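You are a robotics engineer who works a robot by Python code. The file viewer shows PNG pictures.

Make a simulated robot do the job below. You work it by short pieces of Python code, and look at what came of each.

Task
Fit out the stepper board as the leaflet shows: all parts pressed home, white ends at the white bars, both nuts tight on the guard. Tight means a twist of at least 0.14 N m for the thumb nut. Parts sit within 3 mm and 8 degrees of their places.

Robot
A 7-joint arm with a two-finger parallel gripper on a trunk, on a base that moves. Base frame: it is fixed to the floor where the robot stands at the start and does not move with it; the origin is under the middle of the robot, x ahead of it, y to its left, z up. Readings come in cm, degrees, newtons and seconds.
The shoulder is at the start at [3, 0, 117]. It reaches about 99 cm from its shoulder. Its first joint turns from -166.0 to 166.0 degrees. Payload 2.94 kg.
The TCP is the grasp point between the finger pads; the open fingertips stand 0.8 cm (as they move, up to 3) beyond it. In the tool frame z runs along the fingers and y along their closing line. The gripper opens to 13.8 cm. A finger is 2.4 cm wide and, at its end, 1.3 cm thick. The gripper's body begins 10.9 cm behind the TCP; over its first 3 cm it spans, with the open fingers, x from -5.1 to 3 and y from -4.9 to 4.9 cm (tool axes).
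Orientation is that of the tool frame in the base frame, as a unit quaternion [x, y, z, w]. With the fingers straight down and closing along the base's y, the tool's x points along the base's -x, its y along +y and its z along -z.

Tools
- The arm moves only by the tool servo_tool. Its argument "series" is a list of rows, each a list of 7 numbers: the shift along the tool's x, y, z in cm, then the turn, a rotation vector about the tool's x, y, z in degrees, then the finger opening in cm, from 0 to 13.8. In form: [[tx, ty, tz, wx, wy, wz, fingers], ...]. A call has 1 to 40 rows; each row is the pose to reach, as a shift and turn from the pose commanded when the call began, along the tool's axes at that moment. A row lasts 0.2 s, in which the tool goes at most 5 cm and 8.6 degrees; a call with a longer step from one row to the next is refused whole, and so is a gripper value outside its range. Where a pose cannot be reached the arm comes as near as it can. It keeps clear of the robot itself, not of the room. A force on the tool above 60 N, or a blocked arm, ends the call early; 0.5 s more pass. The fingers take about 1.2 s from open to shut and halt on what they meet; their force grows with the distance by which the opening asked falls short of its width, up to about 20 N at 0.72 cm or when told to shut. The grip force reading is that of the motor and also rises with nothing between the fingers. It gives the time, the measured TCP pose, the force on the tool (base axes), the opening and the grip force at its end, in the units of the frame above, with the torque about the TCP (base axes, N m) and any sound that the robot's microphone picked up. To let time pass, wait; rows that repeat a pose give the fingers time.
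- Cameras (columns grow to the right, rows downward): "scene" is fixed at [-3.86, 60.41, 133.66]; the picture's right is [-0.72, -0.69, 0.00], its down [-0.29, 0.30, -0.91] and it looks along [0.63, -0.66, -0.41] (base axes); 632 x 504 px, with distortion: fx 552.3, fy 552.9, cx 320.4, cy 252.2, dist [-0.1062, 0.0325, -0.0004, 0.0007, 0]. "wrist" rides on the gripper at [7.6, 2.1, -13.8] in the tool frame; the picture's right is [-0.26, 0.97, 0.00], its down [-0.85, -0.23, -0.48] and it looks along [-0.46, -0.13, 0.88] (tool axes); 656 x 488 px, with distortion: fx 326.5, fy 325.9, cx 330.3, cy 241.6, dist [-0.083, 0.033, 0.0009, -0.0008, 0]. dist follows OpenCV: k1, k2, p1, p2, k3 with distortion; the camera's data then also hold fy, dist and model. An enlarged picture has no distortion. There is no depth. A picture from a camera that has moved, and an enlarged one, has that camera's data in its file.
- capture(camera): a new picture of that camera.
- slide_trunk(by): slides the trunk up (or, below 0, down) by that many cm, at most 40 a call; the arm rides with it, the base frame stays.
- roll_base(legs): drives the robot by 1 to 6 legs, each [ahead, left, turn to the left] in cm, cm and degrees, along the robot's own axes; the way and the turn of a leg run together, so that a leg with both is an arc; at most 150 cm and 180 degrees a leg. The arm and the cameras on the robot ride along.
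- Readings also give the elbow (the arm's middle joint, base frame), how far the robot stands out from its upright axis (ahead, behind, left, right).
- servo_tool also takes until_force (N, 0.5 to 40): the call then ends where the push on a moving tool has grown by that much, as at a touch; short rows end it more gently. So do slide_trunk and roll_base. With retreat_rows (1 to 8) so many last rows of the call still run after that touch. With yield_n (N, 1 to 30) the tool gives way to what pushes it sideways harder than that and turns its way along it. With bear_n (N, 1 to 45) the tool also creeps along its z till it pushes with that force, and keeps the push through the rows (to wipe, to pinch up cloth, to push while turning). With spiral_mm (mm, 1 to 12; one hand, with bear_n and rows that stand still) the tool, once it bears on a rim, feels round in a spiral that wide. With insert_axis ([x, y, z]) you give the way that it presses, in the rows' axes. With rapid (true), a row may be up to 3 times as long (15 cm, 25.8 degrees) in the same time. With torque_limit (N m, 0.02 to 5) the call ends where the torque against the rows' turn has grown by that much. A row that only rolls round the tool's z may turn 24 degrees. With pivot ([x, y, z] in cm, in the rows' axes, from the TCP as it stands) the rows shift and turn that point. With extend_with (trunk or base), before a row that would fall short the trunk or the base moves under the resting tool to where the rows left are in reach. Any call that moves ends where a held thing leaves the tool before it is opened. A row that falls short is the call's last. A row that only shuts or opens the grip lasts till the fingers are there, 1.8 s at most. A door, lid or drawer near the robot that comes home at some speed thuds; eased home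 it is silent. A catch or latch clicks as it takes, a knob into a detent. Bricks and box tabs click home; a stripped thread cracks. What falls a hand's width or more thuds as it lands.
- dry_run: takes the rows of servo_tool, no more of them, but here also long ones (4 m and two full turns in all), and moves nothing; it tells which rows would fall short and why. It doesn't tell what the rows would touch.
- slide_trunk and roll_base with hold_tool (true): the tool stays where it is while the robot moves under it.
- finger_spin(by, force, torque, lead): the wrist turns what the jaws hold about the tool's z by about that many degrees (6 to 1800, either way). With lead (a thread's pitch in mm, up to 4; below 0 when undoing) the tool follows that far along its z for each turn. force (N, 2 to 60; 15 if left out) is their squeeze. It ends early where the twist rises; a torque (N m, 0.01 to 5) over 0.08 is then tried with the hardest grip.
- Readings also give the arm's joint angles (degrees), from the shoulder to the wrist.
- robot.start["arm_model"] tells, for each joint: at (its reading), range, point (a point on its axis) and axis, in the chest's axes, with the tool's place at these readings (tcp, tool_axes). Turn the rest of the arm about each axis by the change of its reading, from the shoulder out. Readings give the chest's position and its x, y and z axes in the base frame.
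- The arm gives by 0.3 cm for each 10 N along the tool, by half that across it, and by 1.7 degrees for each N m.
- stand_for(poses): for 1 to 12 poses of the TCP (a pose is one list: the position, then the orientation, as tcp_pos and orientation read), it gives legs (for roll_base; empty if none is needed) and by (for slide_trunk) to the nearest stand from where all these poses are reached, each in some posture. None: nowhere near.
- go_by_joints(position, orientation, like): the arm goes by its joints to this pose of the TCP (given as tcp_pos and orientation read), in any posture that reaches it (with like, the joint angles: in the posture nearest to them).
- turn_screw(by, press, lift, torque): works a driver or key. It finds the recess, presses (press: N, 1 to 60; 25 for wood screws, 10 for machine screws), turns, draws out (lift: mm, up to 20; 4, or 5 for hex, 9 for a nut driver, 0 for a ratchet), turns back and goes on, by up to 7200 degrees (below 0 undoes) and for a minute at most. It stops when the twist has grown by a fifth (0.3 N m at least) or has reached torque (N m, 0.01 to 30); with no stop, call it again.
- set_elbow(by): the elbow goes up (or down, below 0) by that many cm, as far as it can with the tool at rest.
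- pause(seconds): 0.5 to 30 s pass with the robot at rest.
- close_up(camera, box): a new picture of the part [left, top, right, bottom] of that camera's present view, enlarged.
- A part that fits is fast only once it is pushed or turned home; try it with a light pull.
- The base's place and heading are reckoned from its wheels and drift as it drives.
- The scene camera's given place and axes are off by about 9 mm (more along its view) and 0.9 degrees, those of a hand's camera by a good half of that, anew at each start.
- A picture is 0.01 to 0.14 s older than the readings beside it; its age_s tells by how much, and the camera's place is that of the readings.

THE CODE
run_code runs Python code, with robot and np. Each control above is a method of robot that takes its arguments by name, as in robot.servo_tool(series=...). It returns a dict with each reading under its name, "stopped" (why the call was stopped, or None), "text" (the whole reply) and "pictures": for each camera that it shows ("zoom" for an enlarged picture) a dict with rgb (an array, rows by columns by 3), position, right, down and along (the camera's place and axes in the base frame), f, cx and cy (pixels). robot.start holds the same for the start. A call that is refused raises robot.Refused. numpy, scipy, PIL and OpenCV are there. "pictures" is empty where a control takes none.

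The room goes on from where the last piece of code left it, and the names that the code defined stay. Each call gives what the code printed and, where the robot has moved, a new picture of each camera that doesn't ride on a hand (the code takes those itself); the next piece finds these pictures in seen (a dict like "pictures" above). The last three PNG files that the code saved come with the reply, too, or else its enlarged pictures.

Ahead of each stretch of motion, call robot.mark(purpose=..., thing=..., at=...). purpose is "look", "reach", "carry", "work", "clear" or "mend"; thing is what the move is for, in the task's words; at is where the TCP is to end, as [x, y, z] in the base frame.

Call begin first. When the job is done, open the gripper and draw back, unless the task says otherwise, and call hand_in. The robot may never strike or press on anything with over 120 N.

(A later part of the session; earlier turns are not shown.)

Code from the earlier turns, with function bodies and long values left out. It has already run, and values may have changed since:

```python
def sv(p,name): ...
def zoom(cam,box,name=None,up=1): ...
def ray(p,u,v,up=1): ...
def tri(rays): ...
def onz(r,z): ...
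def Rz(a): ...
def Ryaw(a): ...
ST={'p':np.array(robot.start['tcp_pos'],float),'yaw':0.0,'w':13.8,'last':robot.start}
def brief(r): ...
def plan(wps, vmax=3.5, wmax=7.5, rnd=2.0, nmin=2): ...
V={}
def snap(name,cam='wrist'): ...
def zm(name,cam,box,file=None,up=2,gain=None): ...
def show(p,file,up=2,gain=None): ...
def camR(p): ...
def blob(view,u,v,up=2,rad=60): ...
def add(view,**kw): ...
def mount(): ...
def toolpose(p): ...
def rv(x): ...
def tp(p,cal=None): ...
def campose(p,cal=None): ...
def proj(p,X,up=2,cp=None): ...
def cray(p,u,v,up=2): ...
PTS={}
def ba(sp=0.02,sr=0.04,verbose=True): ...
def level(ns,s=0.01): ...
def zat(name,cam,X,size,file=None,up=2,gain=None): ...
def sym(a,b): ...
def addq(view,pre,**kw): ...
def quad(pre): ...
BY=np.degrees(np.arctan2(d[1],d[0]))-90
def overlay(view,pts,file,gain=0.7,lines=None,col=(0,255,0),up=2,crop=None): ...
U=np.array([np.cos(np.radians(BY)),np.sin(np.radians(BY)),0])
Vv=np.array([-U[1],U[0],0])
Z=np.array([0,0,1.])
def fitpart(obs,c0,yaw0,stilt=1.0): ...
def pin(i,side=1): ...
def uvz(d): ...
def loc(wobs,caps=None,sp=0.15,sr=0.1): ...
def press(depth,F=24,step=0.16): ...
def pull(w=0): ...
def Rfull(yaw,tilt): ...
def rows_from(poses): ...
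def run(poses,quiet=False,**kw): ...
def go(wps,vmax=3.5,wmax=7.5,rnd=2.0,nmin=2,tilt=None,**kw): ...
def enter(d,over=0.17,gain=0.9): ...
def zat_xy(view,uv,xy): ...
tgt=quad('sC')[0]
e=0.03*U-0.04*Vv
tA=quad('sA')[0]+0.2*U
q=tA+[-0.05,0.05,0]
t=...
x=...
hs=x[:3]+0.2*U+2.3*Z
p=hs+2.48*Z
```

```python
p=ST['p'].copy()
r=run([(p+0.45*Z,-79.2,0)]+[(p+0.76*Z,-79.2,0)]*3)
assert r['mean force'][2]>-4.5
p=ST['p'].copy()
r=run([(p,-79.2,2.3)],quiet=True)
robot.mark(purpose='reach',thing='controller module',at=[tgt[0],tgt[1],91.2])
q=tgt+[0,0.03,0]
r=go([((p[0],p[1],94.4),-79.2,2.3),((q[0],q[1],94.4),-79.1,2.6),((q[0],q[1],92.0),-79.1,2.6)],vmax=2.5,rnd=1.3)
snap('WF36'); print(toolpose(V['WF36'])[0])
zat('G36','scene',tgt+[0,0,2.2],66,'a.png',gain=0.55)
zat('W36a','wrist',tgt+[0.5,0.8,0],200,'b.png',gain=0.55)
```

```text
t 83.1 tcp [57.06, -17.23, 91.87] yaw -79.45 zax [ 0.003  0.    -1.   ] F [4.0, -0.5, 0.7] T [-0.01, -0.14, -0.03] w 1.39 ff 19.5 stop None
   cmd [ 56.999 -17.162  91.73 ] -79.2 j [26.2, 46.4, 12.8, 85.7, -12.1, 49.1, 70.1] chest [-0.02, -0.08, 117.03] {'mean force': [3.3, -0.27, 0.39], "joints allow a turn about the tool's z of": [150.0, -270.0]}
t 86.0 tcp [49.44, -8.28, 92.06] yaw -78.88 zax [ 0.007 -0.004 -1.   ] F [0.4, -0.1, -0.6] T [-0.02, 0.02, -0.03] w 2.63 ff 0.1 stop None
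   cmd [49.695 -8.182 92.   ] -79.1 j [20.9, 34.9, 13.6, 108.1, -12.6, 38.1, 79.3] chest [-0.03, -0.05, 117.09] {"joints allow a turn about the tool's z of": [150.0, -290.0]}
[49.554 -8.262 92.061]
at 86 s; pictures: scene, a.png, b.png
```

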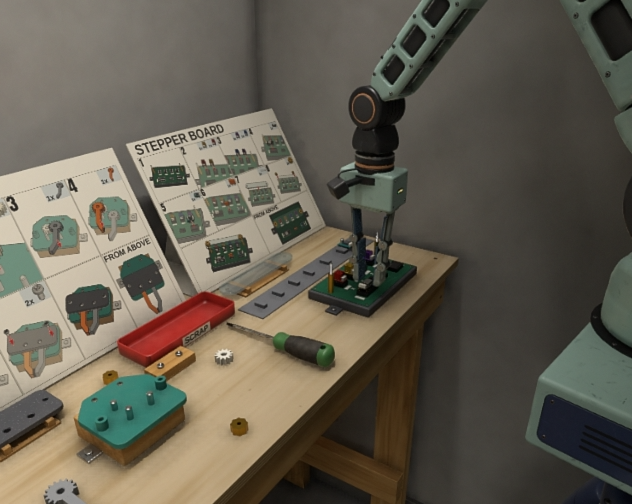

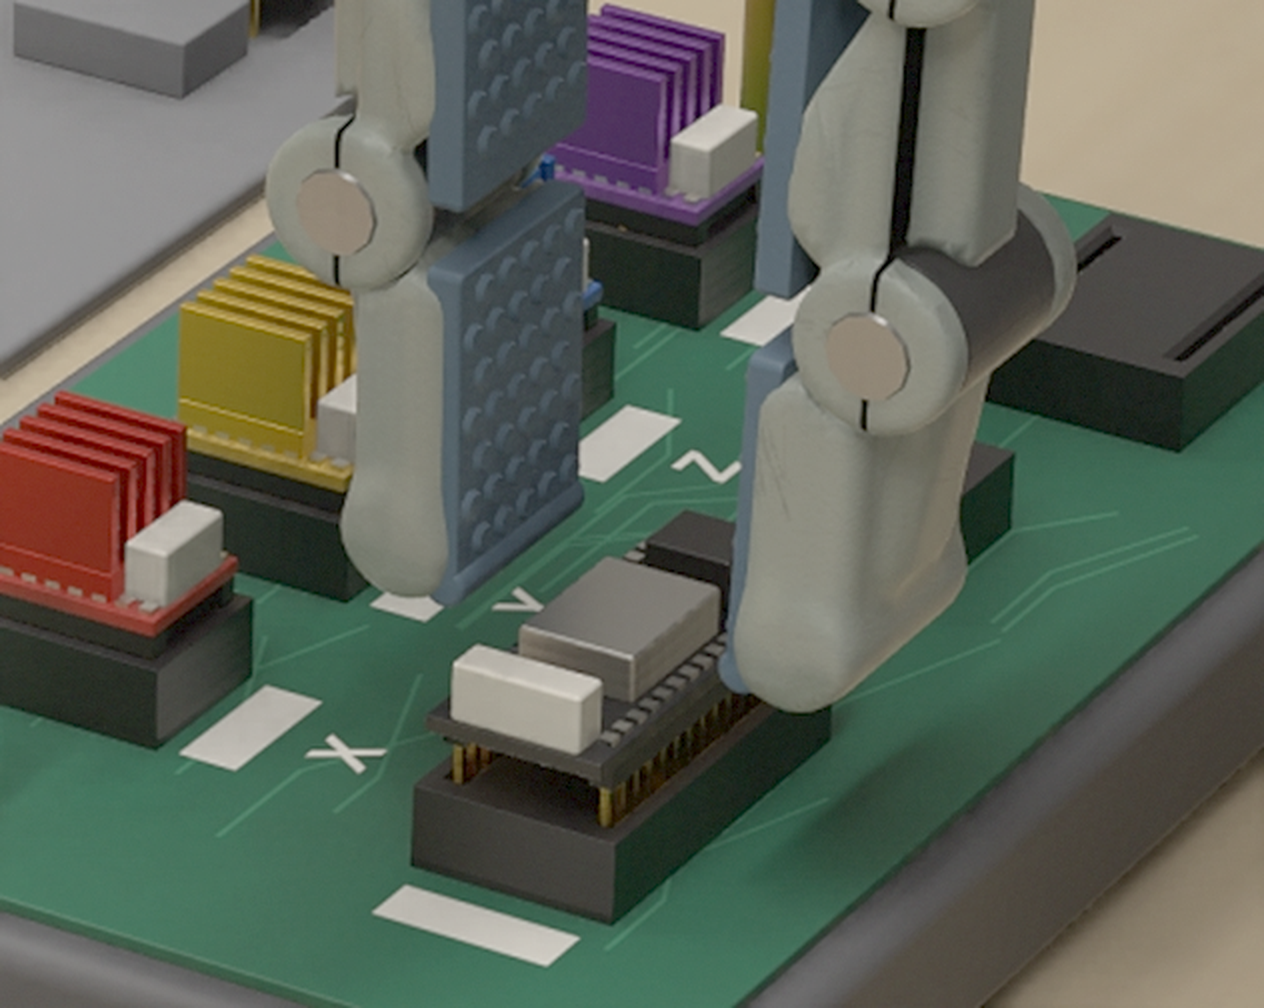

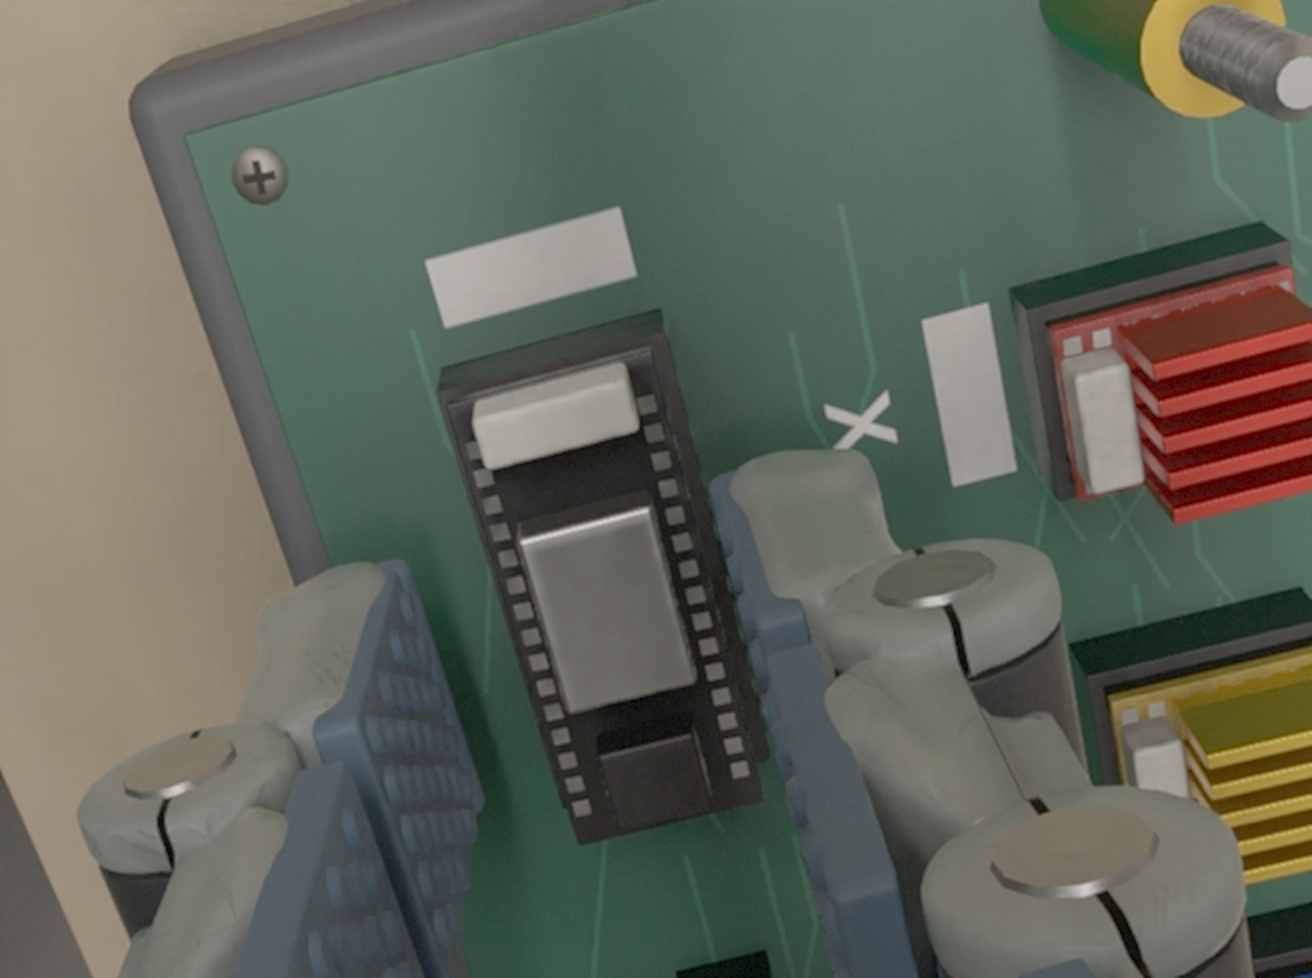

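```python
t,Rt=loc([('W36a','Xfront',259,176),('W36a','barC',531,267),('W36a','barX',969,395),('W36a','sC_fl',438,392),('W36a','sC_bl',666,330),('W36a','sX_fl',1025,309),('W36a','sX_bl',1289,240),('W36a','sY_fl',1090,676)],[('W36a',1,935,575),('W36a',-1,180,765),('G36',1,335,211),('G36',-1,866,356)])
x=fitpart([('G36',(.905,2.195,1.01),428,719),('G36',(-.905,2.195,1.01),603,766),
 ('W36a',(.905,2.195,1.01),650,348),('W36a',(-.905,2.195,1.01),446,404),('W36a',(-.905,-2.195,1.01),580,845),('W36a',(.905,-2.195,1.01),762,800),('W36a',(.762,1.778,1.02),647,404),('W36a',(-.762,-1.778,1.02),582,809),('W36a',(.762,-1.778,1.02),740,769)],tgt,BY)
print(uvz(x[:3]-quad('sC')[0]),uvz(x[:3]-t))
ST['p']=t.copy()
p=np.array([tgt[0],tgt[1],x[2]+3.9])
r=run(plan([(p+0.55*Z,-79.2,2.6),(p,-79.2,2.6)],vmax=0.5,rnd=0.2,nmin=3)+[(p,-79.2,0.0)]*3)
zat('G37','scene',tgt+[0,0,1.0],50,'a.png',up=1,gain=0.55)
```

```text
corr [-0.051 -0.007  0.05   0.039 -0.048 -0.06 ] cap y,z [ 2.695 -0.572] res [ 0. -1. -0. -1.  0. -1. -0.  2. -1.  0.  3.  1.  1. -1. -2.  1.  0. -1.
  1. -0. -1. -0.  0. -0.]
true tcp [49.502 -8.269 92.111] tip [49.525 -8.267 89.053] yaw -78.91 zax [ 0.008  0.001 -1.   ] cmd-true [ 0.193  0.087 -0.111]
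part [49.676 -8.224 87.368 10.9   -0.78   0.647] sd [0.01  0.008 0.016 0.128 0.289 0.5  ]
 res [[-1.0, -1.0], [-1.0, 1.0], [1.0, 2.0], [-0.0, 2.0], [-2.0, 2.0], [2.0, 1.0], [-1.0, -2.0], [-0.0, -3.0], [-1.0, -2.0]]
[-0.021 -0.008 -0.241] [ 0.179  0.011 -4.743]
t 87.7 tcp [49.77, -8.18, 91.12] yaw -78.97 zax [ 0.005 -0.004 -1.   ] F [-2.3, 0.0, 0.0] T [-0.03, 0.06, 0.01] w 1.85 ff 19.8 stop None
   cmd [49.695 -8.212 91.268] -79.2 j [20.4, 36.3, 13.2, 107.6, -12.9, 37.5, 79.6] chest [-0.04, -0.06, 117.08] {'mean force': [-2.11, -0.41, -0.25], "joints allow a turn about the tool's z of": [150.0, -290.0]}
at 88 s; pictures: scene, a.png
```

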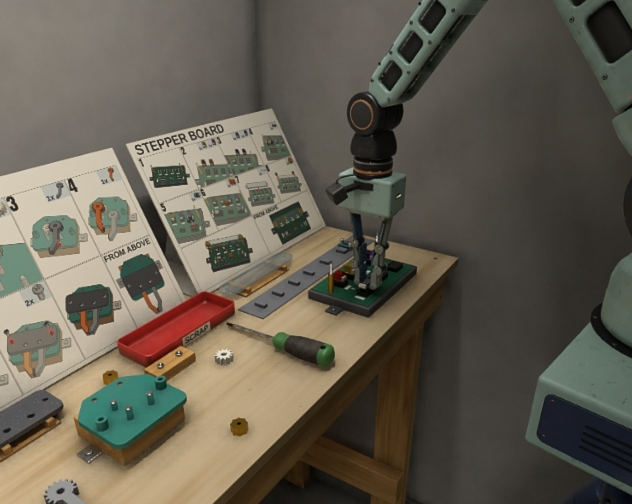

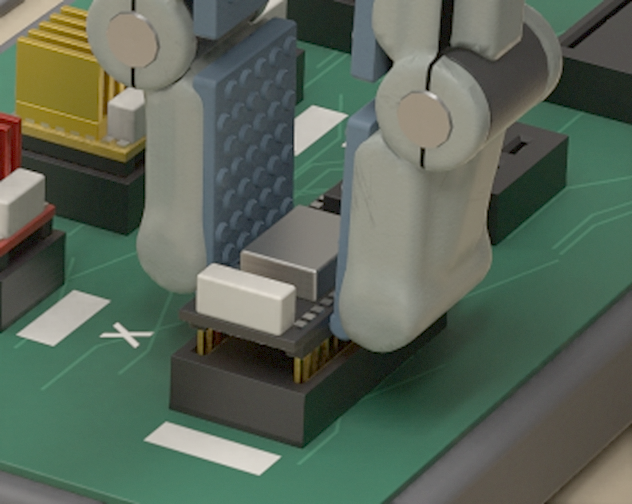

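```python
robot.mark(purpose='work',thing='controller module',at=[tgt[0],tgt[1],90.9])
p=ST['p']-0.04*U
n=8
r=run([(p-d_*Z,-79.2,0) for d_ in np.linspace(0,1.25,n+1)[1:]]+[(p-1.25*Z,-79.2,0)],until_force=30)
zat('G38','scene',tgt+[0,0,1.0],50,'a.png',up=2,gain=0.55)
```

```text
t 89.7 tcp [49.86, -8.25, 90.74] yaw -78.97 zax [ 0.007 -0.001 -1.   ] F [-5.1, -1.2, 19.5] T [0.09, 0.17, -0.01] w 1.85 ff 20.0 stop None
   cmd [49.655 -8.22  90.018] -79.2 j [20.3, 37.0, 13.0, 107.4, -12.9, 36.8, 79.5] chest [-0.15, 0.04, 117.02] {"joints allow a turn about the tool's z of": [150.0, -290.0], 'heard': 'snap'}
at 90 s; pictures: scene, a.png
```

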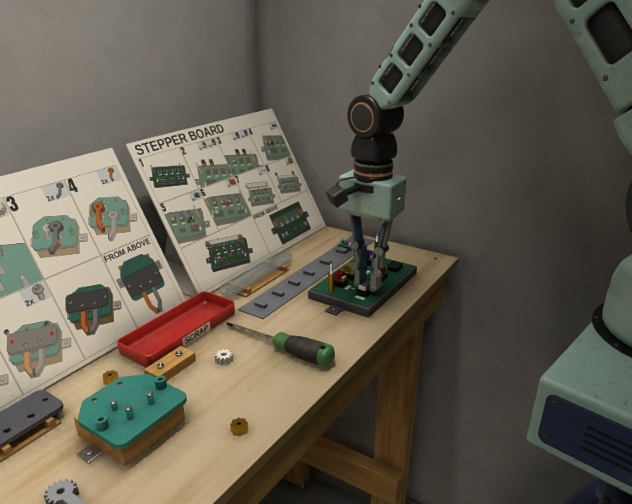

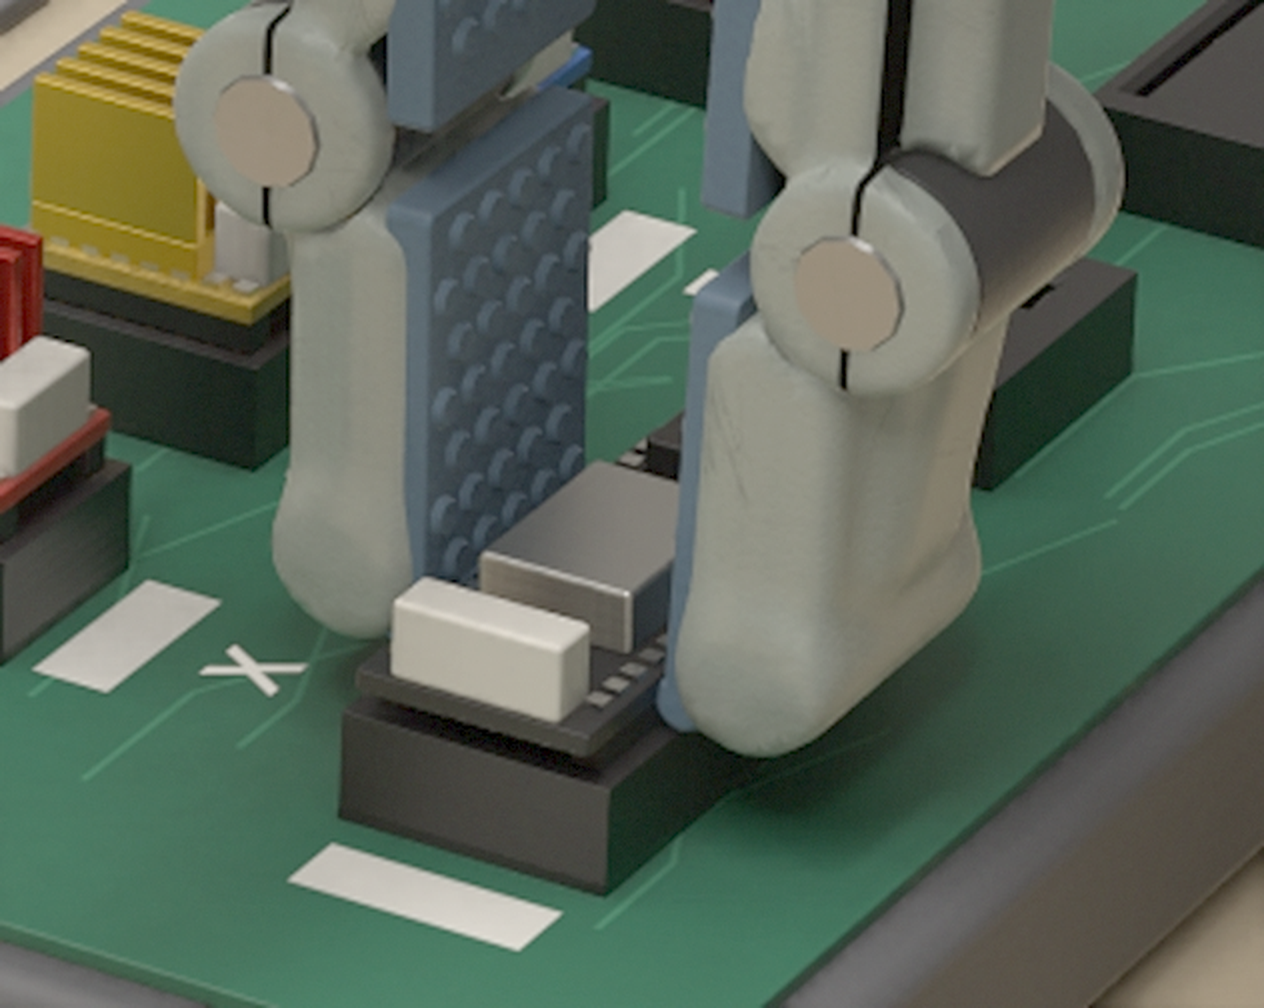

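```python
print('wall foot',onz(cray('WF1',0,88),0),onz(cray('WF1',520,290),0),onz(cray('WF0',255,0,1),0),onz(cray('WF0',335,150,1),0))
p=ST['p'].copy()
r=run([(p+0.55*Z,-79.2,0)]+[(p+0.95*Z,-79.2,0)]*3)
assert r['mean force'][2]>-4.5
p=ST['p'].copy()
robot.mark(purpose='clear',thing='controller module',at=[p[0],p[1],94])
r=run([(p+0.02*Z,-79.2,2.85)],quiet=True)
c=quad('reg')[0]
robot.mark(purpose='reach',thing='regulator module',at=[c[0],c[1],88.9])
q=c+[0,0.0,0]
r=go([((p[0],p[1],92.3),-79.2,2.85),((p[0],p[1],96.3),-72,2.85),((q[0],q[1],96.3),2,2.85),((q[0],q[1],90.0),11.5,2.85)],vmax=3,wmax=8.3,rnd=2.2)
snap('WF39'); print(toolpose(V['WF39'])[0])
zat('G39','scene',c+[0,0,2.2],60,'a.png',gain=0.6)
zat('W39a','wrist',c+[0,0,0.5],170,'b.png',gain=0.6)
zat('G39c','scene',tgt+[2,-2,1.0],70,'c.png',up=1,gain=0.55)
```

```text
wall foot [-49.108 -55.873  -0.   ] [ 37.758 -39.509   0.   ] [  0.857 -47.3     0.   ] [ 56.623 -34.457   0.   ]
t 90.6 tcp [49.87, -8.25, 90.75] yaw -78.97 zax [ 0.003 -0.003 -1.   ] F [-2.6, -1.4, 0.1] T [0.03, 0.08, -0.02] w 1.85 ff 20.0 stop None
   cmd [49.655 -8.22  90.968] -79.2 j [20.1, 36.7, 12.9, 107.6, -12.8, 37.0, 79.5] chest [0.0, 0.07, 116.99] {'mean force': [-2.49, -1.34, -0.07], "joints allow a turn about the tool's z of": [150.0, -290.0]}
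t 94.7 tcp [67.46, -22.53, 89.98] yaw 11.59 zax [ 0.003 -0.006 -1.   ] F [-0.4, 0.2, 0.5] T [0.0, -0.01, 0.0] w 2.83 ff 0.1 stop None
   cmd [ 67.364 -22.467  90.   ] 11.5 j [29.8, 70.2, 29.1, 45.2, -29.4, 69.7, -19.7] chest [-0.02, 0.09, 116.98] {"joints allow a turn about the tool's z of": [210.0, -160.0]}
[ 67.577 -22.418  89.91 ]
at 95 s; pictures: scene, a.png, b.png, c.png
```

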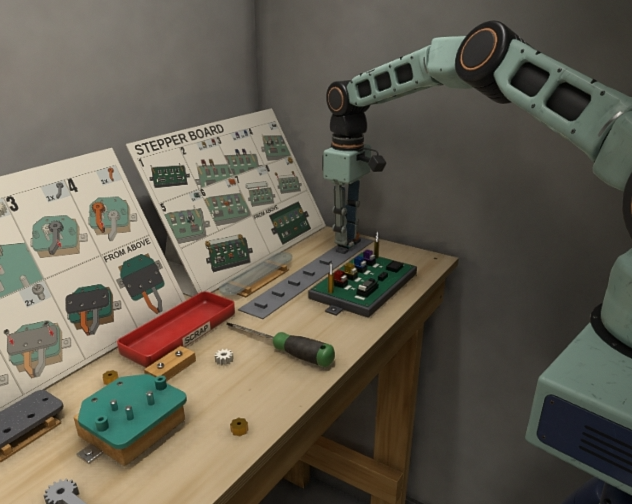

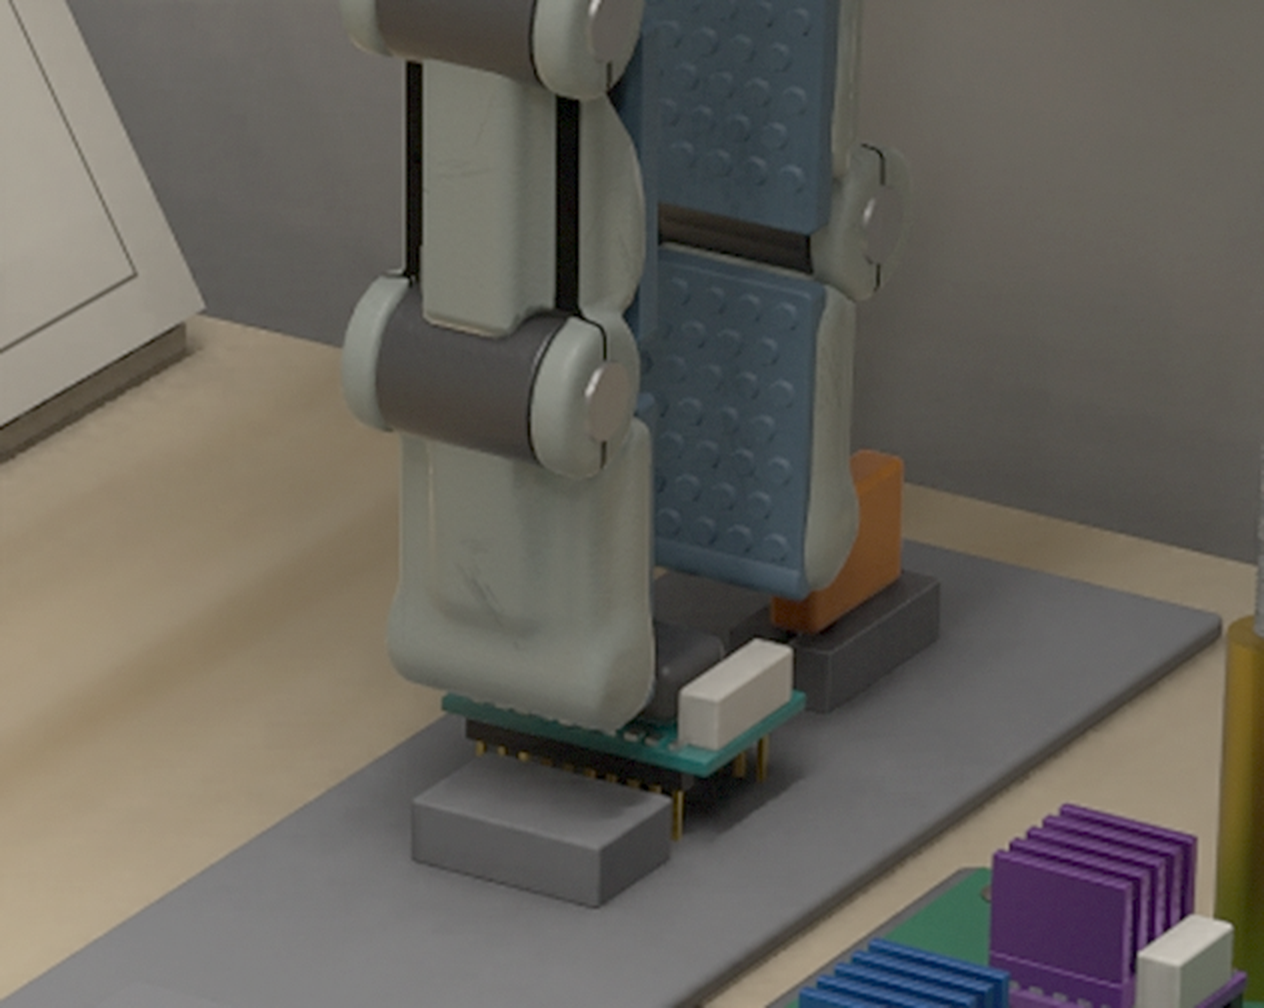

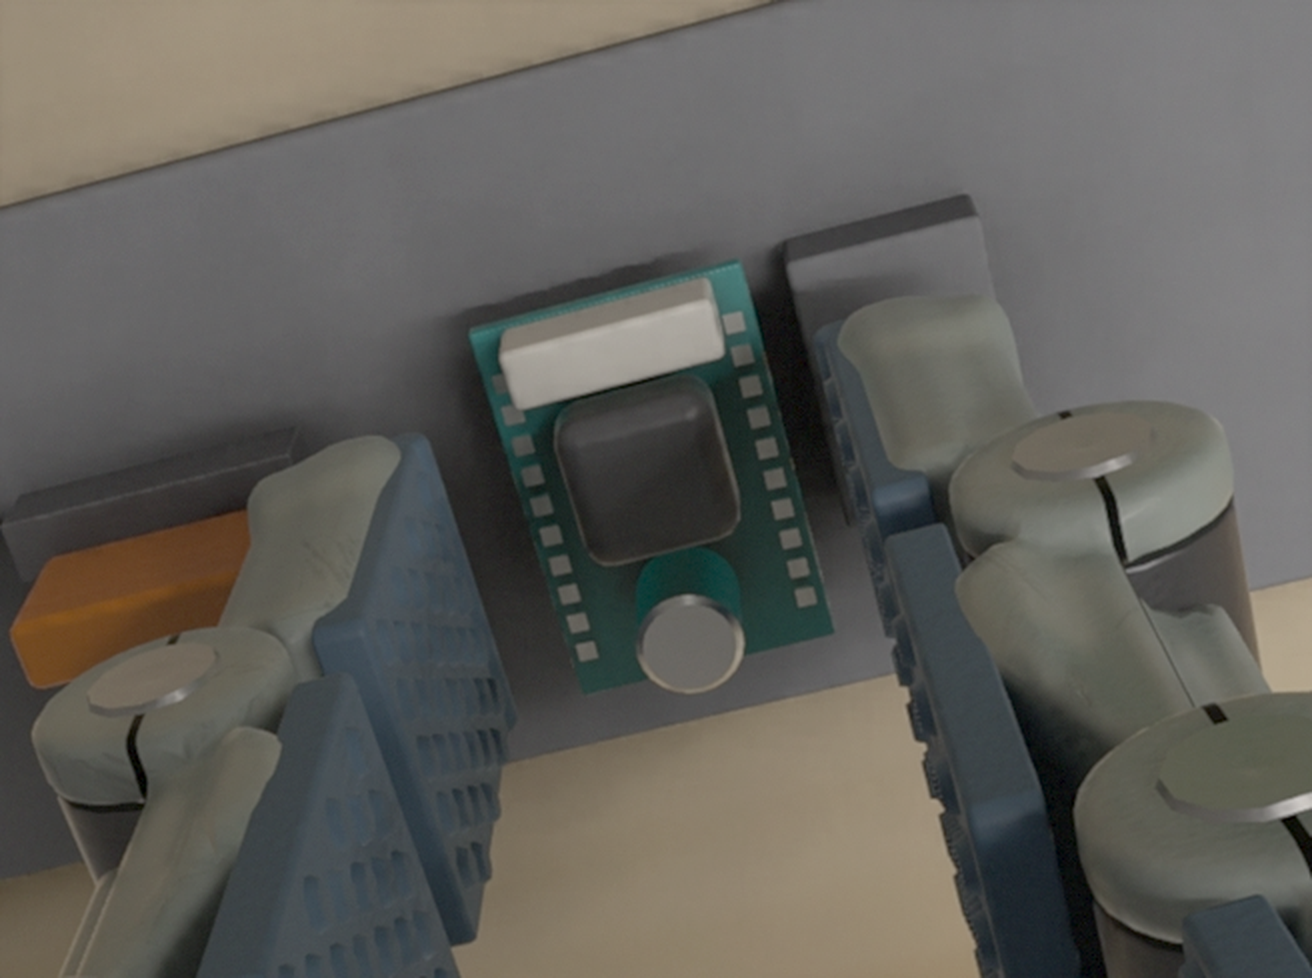

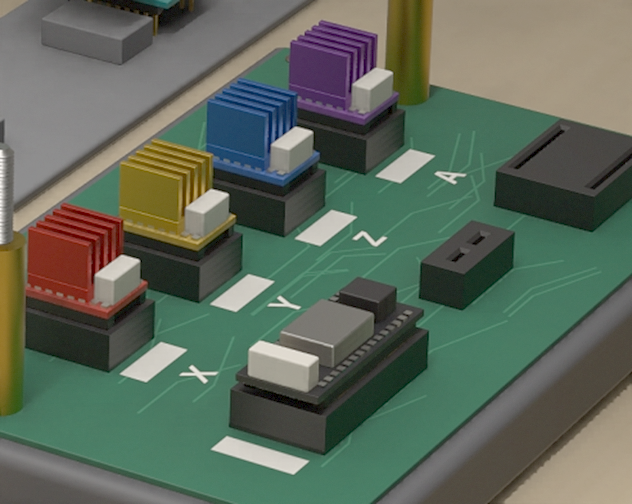

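```python
t,Rt=loc([('W39a','reg_fl',739,265),('W39a','reg_fr',470,336),('W39a','reg_br',584,694),('W39a','reg_bl',833,633),('W39a','rpad_fl',734,323),('W39a','rpad_bl',806,597)],[('W39a',1,1085,443),('W39a',-1,152,676),('G39',1,610,401),('G39',-1,882,223)])
print(uvz(c-t),uvz(quad('fus')[0]-t)); print(proj('W39a',PTS['fus_fr']),proj('W39a',PTS['fus_br']),proj('G39',PTS['fus_fr'])); print(ST['last']['elbow'])
show(V['WF39'],'a.png',2,0.7)
```

```text
corr [-0.215  0.001  0.118  0.002 -0.048  0.031] cap y,z [ 2.814 -0.565] res [ 1.  0. -0. -1. -1.  1.  1.  1.  1.  0. -1. -0.  1. -1.  2.  1. -2. -1.
  1.  0.]
true tcp [ 67.362 -22.417  90.028] tip [ 67.373 -22.427  86.963] yaw 11.59 zax [ 0.004 -0.003 -1.   ] cmd-true [ 0.002 -0.05  -0.028]
[-0.007 -0.049 -3.965] [-0.291 -3.959 -2.881]
[  7.49  630.422] [ 30.69  691.996] [904.723 458.084]
[34.49, -15.77, 126.44]
at 95 s; pictures: a.png
```

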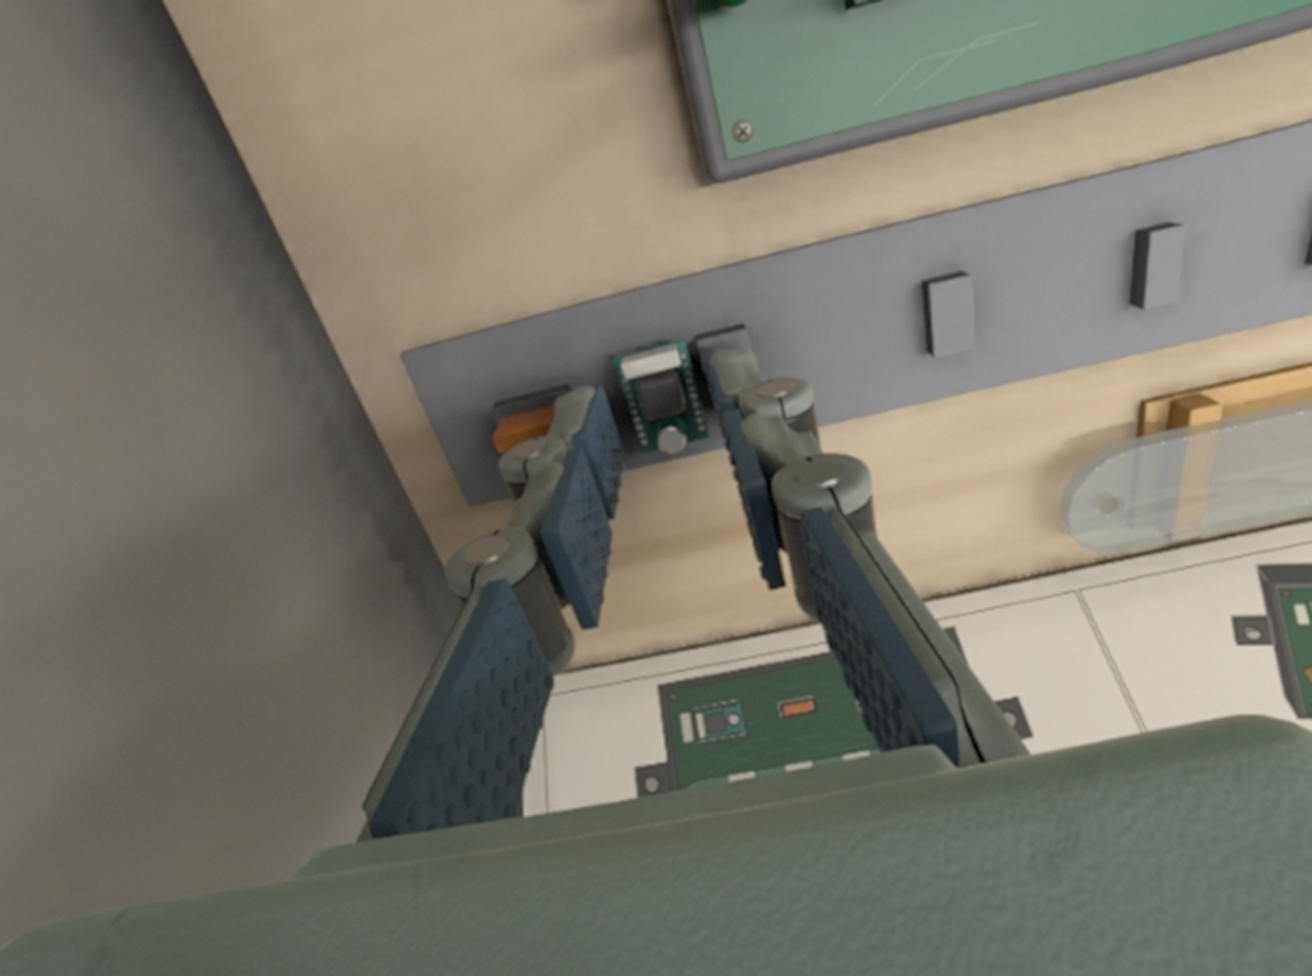

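```python
ST['p']=t.copy()
p=np.array([c[0],c[1],88.92])+0.04*Vv
r=run(plan([(p,11.5,2.85)],vmax=0.45,nmin=3)+[(p,11.5,2.85)])
assert r['wrist_force'][2]<7
r=run([(p-0.03*Vv,11.5,0.0)]*3)
snap('WF40'); print(toolpose(V['WF40'])[0]-toolpose(V['WF39'])[0]+t)
zat('G40','scene',c+[0,0,1.5],50,'a.png',up=1,gain=0.6)
zat('W40a','wrist',c,170,'b.png',up=1,gain=0.6)
```

```text
t 95.9 tcp [67.56, -22.47, 89.0] yaw 11.59 zax [ 0.004 -0.004 -1.   ] F [-0.2, 0.4, 4.4] T [0.05, 0.02, 0.01] w 2.83 ff 0.0 stop None
   cmd [ 67.356 -22.428  88.92 ] 11.5 j [29.6, 71.3, 28.8, 44.5, -29.4, 69.1, -19.8] chest [-0.05, 0.1, 116.99] {"joints allow a turn about the tool's z of": [210.0, -160.0]}
t 97.1 tcp [67.54, -22.39, 88.92] yaw 11.59 zax [ 0.004 -0.004 -1.   ] F [-0.7, 1.5, 3.0] T [0.09, 0.03, -0.03] w 2.07 ff 19.9 stop None
   cmd [ 67.362 -22.457  88.92 ] 11.5 j [29.6, 71.3, 28.9, 44.5, -29.3, 69.1, -19.8] chest [-0.04, 0.11, 116.98] {'mean force': [0.11, 1.5, 2.82], "joints allow a turn about the tool's z of": [210.0, -160.0]}
[ 67.333 -22.44   89.049]
at 97 s; pictures: scene, a.png, b.png
```

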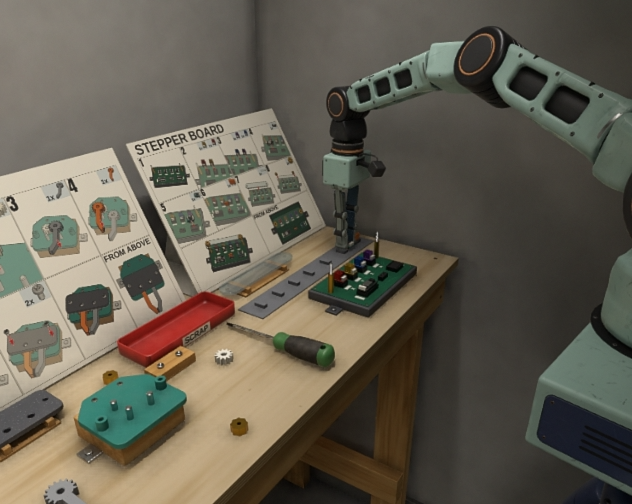

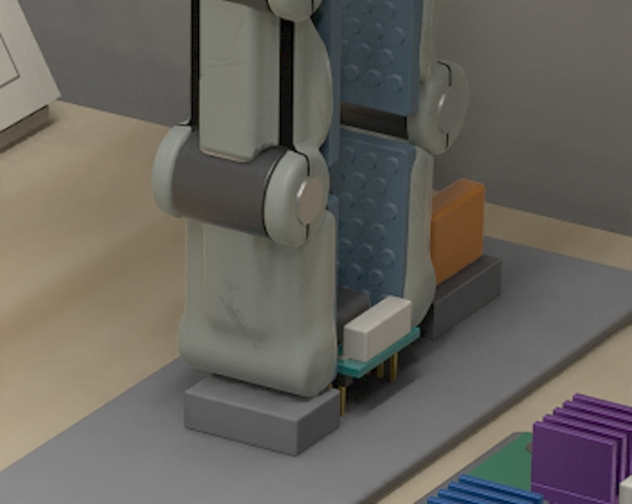

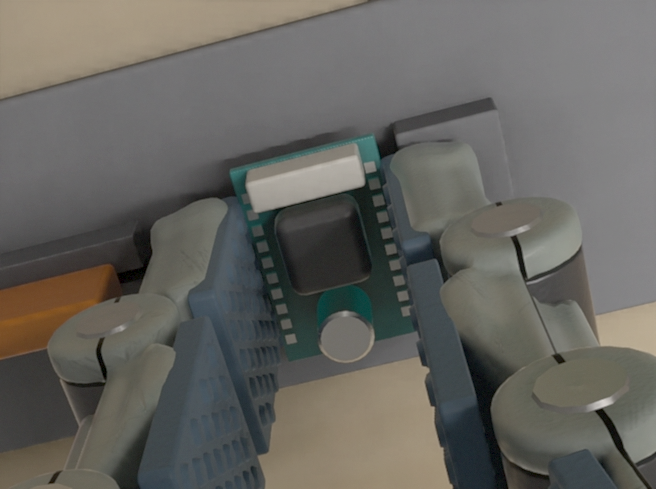

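```python
tgt=quad('sR')[0]
robot.mark(purpose='carry',thing='regulator module',at=[tgt[0],tgt[1],90.9])
p0=ST['p'].copy(); q=tgt+0.03*U+0.08*Vv
r=go([((p0[0],p0[1],92.0),11.5,0),((p0[0],p0[1],97.8),25,0),((q[0],q[1],97.8),94,0),((q[0],q[1],95.5),100.9,0),((q[0],q[1],91.85),100.9,0)],vmax=2.8,wmax=8.3,rnd=1.8)
snap('WF41'); print(toolpose(V['WF41'])[0], r['elbow'])
zat('G41','scene',tgt+[0,0,2.0],62,'a.png',gain=0.55)
zat('W41a','wrist',tgt+[1.2,-0.5,0],200,'b.png',gain=0.55)
```

```text
t 100.8 tcp [52.05, -18.82, 91.9] yaw 100.96 zax [-0.001 -0.002 -1.   ] F [-0.2, -0.2, 0.0] T [-0.01, 0.0, -0.01] w 2.07 ff 20.0 stop None
   cmd [ 51.794 -18.899  91.85 ] 100.9 j [53.3, 51.0, 46.8, 95.9, -44.7, 53.7, -89.9] chest [-0.02, 0.09, 116.98] {"joints allow a turn about the tool's z of": [340.0, -90.0]}
[ 52.026 -18.702  91.856] [22.54, -21.95, 137.78]
at 101 s; pictures: scene, a.png, b.png
```

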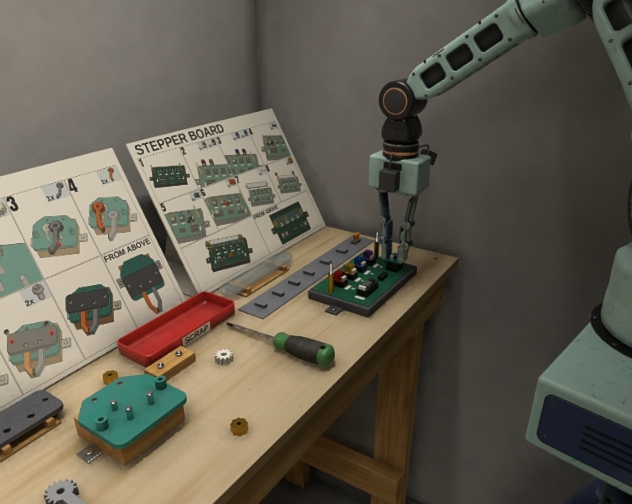

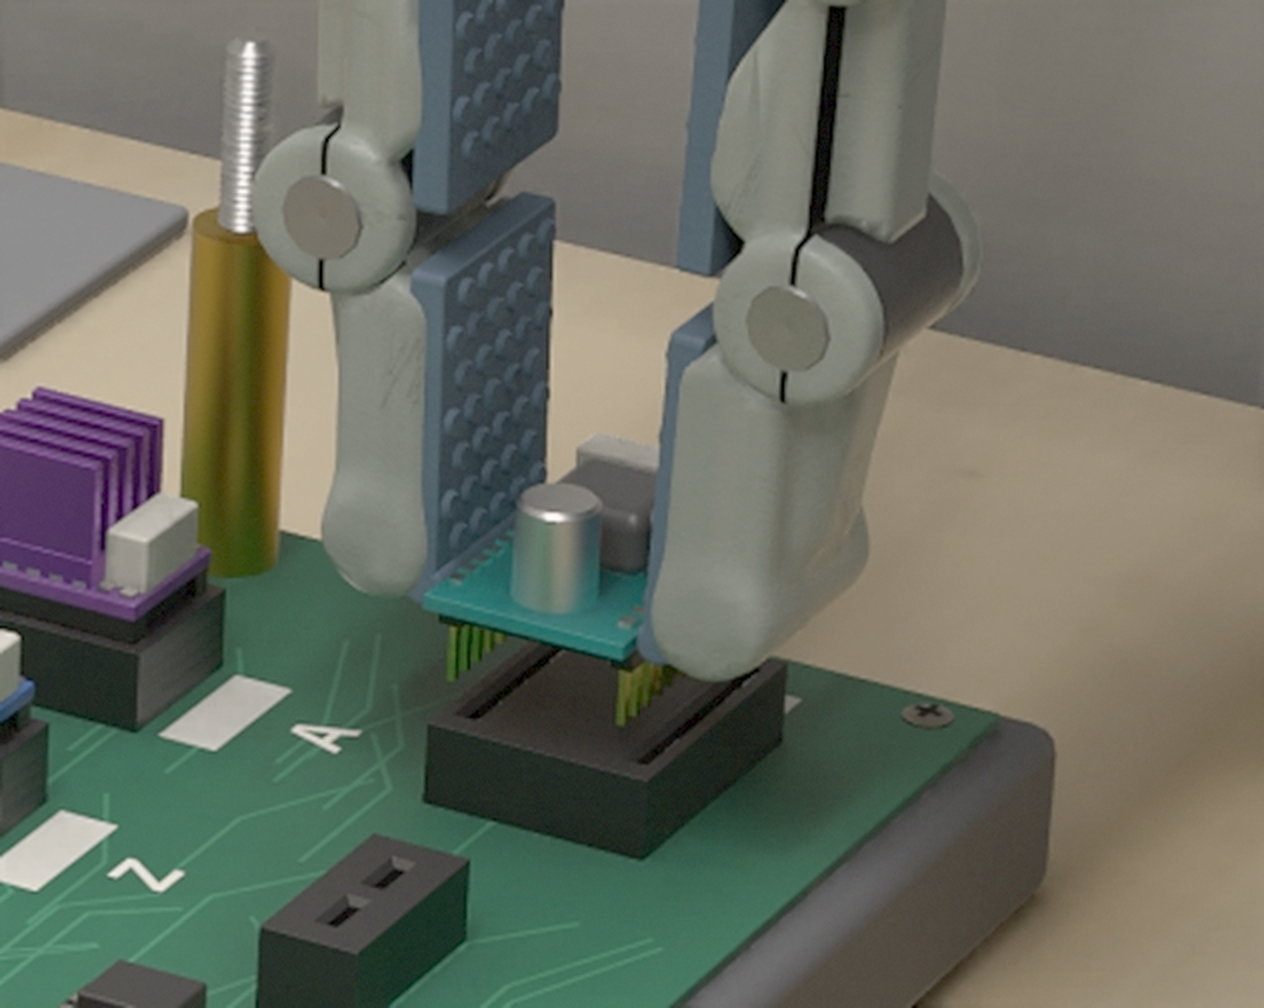

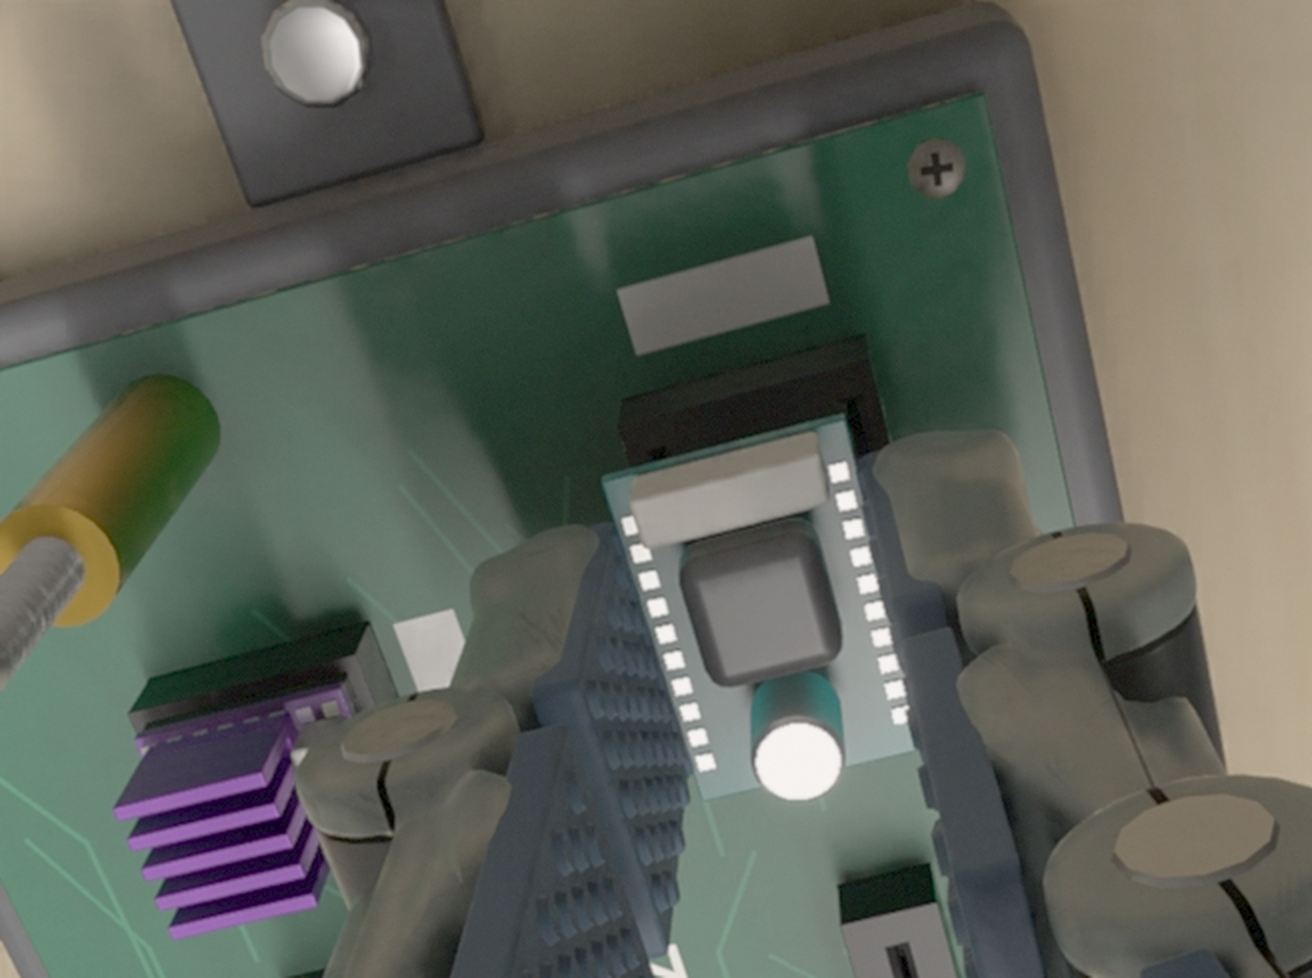

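```python
t,Rt=loc([('W41a','Afront',936,169),('W41a','boltA',314,54),('W41a','sR_br',618,429),('W41a','sR_fr',870,360),('W41a','shA',52,565),('W41a','sA_br',129,714),('W41a','sA_fr',352,656),('W41a','sF_br',841,923),('W41a','sF_fr',935,903)],[('W41a',1,1069,558),('W41a',-1,399,727),('G41',-1,321,218),('G41',1,787,328)])
x=fitpart([('G41',(.889,1.143,0),452,681),('G41',(-.889,1.143,0),621,725),('G41',(1.03,1.545,1.01),425,597),('G41',(-1.03,1.545,1.01),621,647),
 ('W41a',(1.03,-1.545,1.01),602,481),('W41a',(-1.03,-1.545,1.01),843,416),('W41a',(1.03,1.545,1.01),701,801),('W41a',(-.889,-1.143,1.02),838,472),('W41a',(.889,1.143,1.02),705,762),('W41a',(-.889,.889,1.02),895,689),('W41a',(.889,-.635,1.02),649,580)],tgt,BY)
d=uvz(x[:3]-quad('sR')[0]); print(d); print(Rt.T@(x[:3]-t)); print(proj('G41',PTS['sR_bl']),proj('G41',PTS['sR_fl']),proj('G41',PTS['sR_fr']))
if abs(x[4])<1.6 and abs(x[5])<1.6 and np.hypot(d[0],d[1])<0.35 and abs(x[3]-10.9)<0.8:
    robot.mark(purpose='work',thing='regulator module',at=[tgt[0],tgt[1],90.9])
    r=enter(d,over=0.2)
    snap('WF42'); print(uvz(toolpose(V['WF42'])[0]-toolpose(V['WF41'])[0]))
    zat('G42','scene',tgt+[0,0,2.0],62,'a.png',up=2,gain=0.55)
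```

```text
corr [-0.115 -0.118 -0.015 -0.033  0.014 -0.081] cap y,z [ 2.38  -0.617] res [-0.  1. -1. -3. -1. -1. -3.  2.  2.  0. -1. -1.  4.  1. -1.  1.  1.  0.
  1.  1.  1.  1. -0.  0.  0.  0.]
true tcp [ 51.911 -18.82   91.842] tip [ 51.902 -18.824  88.829] yaw 100.89 zax [-0.003 -0.001 -1.   ] cmd-true [-0.117 -0.079  0.008]
part [ 51.945 -18.883  87.924  10.603   0.19    0.234] sd [0.007 0.012 0.01  0.159 0.445 0.365]
 res [[-1.0, 0.0], [0.0, 0.0], [-1.0, -1.0], [1.0, -1.0], [1.0, 1.0], [-0.0, 4.0], [1.0, 1.0], [-0.0, -2.0], [1.0, -2.0], [-1.0, -2.0], [1.0, -2.0]]
[0.181 0.067 0.303]
[ 0.066 -0.034  3.917]
[427.716 723.305] [646.517 777.603] [786.621 659.699]
t 102.6 tcp [51.98, -18.99, 91.46] yaw 100.71 zax [-0.003 -0.    -1.   ] F [-0.4, 0.5, 1.9] T [0.01, 0.02, 0.03] w 2.07 ff 20.5 stop None
   cmd [ 51.645 -18.989  91.347] 100.9 j [53.4, 51.2, 46.5, 96.1, -44.9, 53.2, -89.9] chest [-0.03, 0.1, 116.98] {'mean force': [-0.28, -0.04, 2.17], "joints allow a turn about the tool's z of": [340.0, -90.0]}
[-0.165 -0.089 -0.423]
at 103 s; pictures: scene, a.png
```

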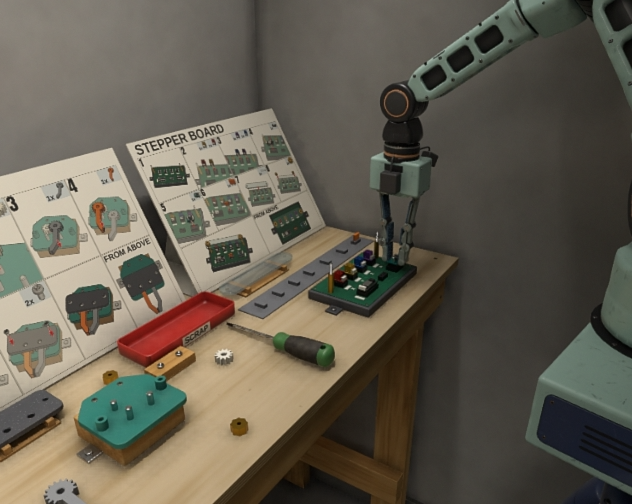

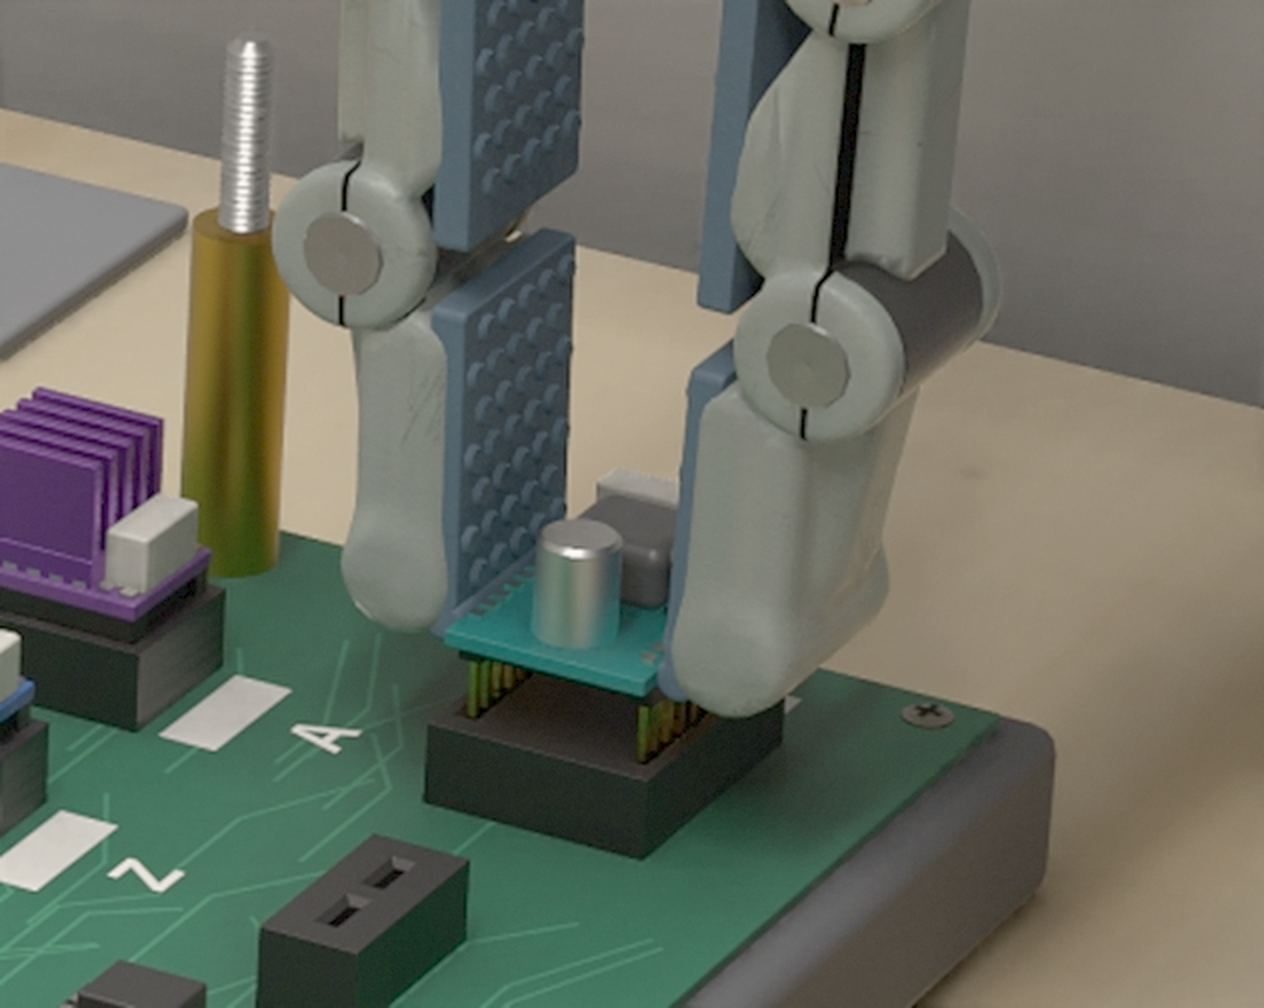

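```python
r=press(1.3,F=26)
zat('G43','scene',tgt+[0,0,1.0],44,'a.png',up=1,gain=0.55)
# wall: look at the picture edges
show(V['WF24'],'b.png',2,0.6)
```

```text
t 104.8 tcp [51.91, -19.09, 90.89] yaw 100.71 zax [-0.     0.003 -1.   ] F [-3.0, 1.8, 20.6] T [0.07, 0.08, 0.04] w 2.07 ff 19.9 stop None
   cmd [ 51.645 -18.989  90.047] 100.9 j [53.6, 52.3, 46.8, 95.9, -46.0, 53.1, -89.3] chest [-0.0, 0.09, 116.93] {"joints allow a turn about the tool's z of": [340.0, -90.0], 'heard': 'snap'}
at 105 s; pictures: scene, a.png, b.png
```

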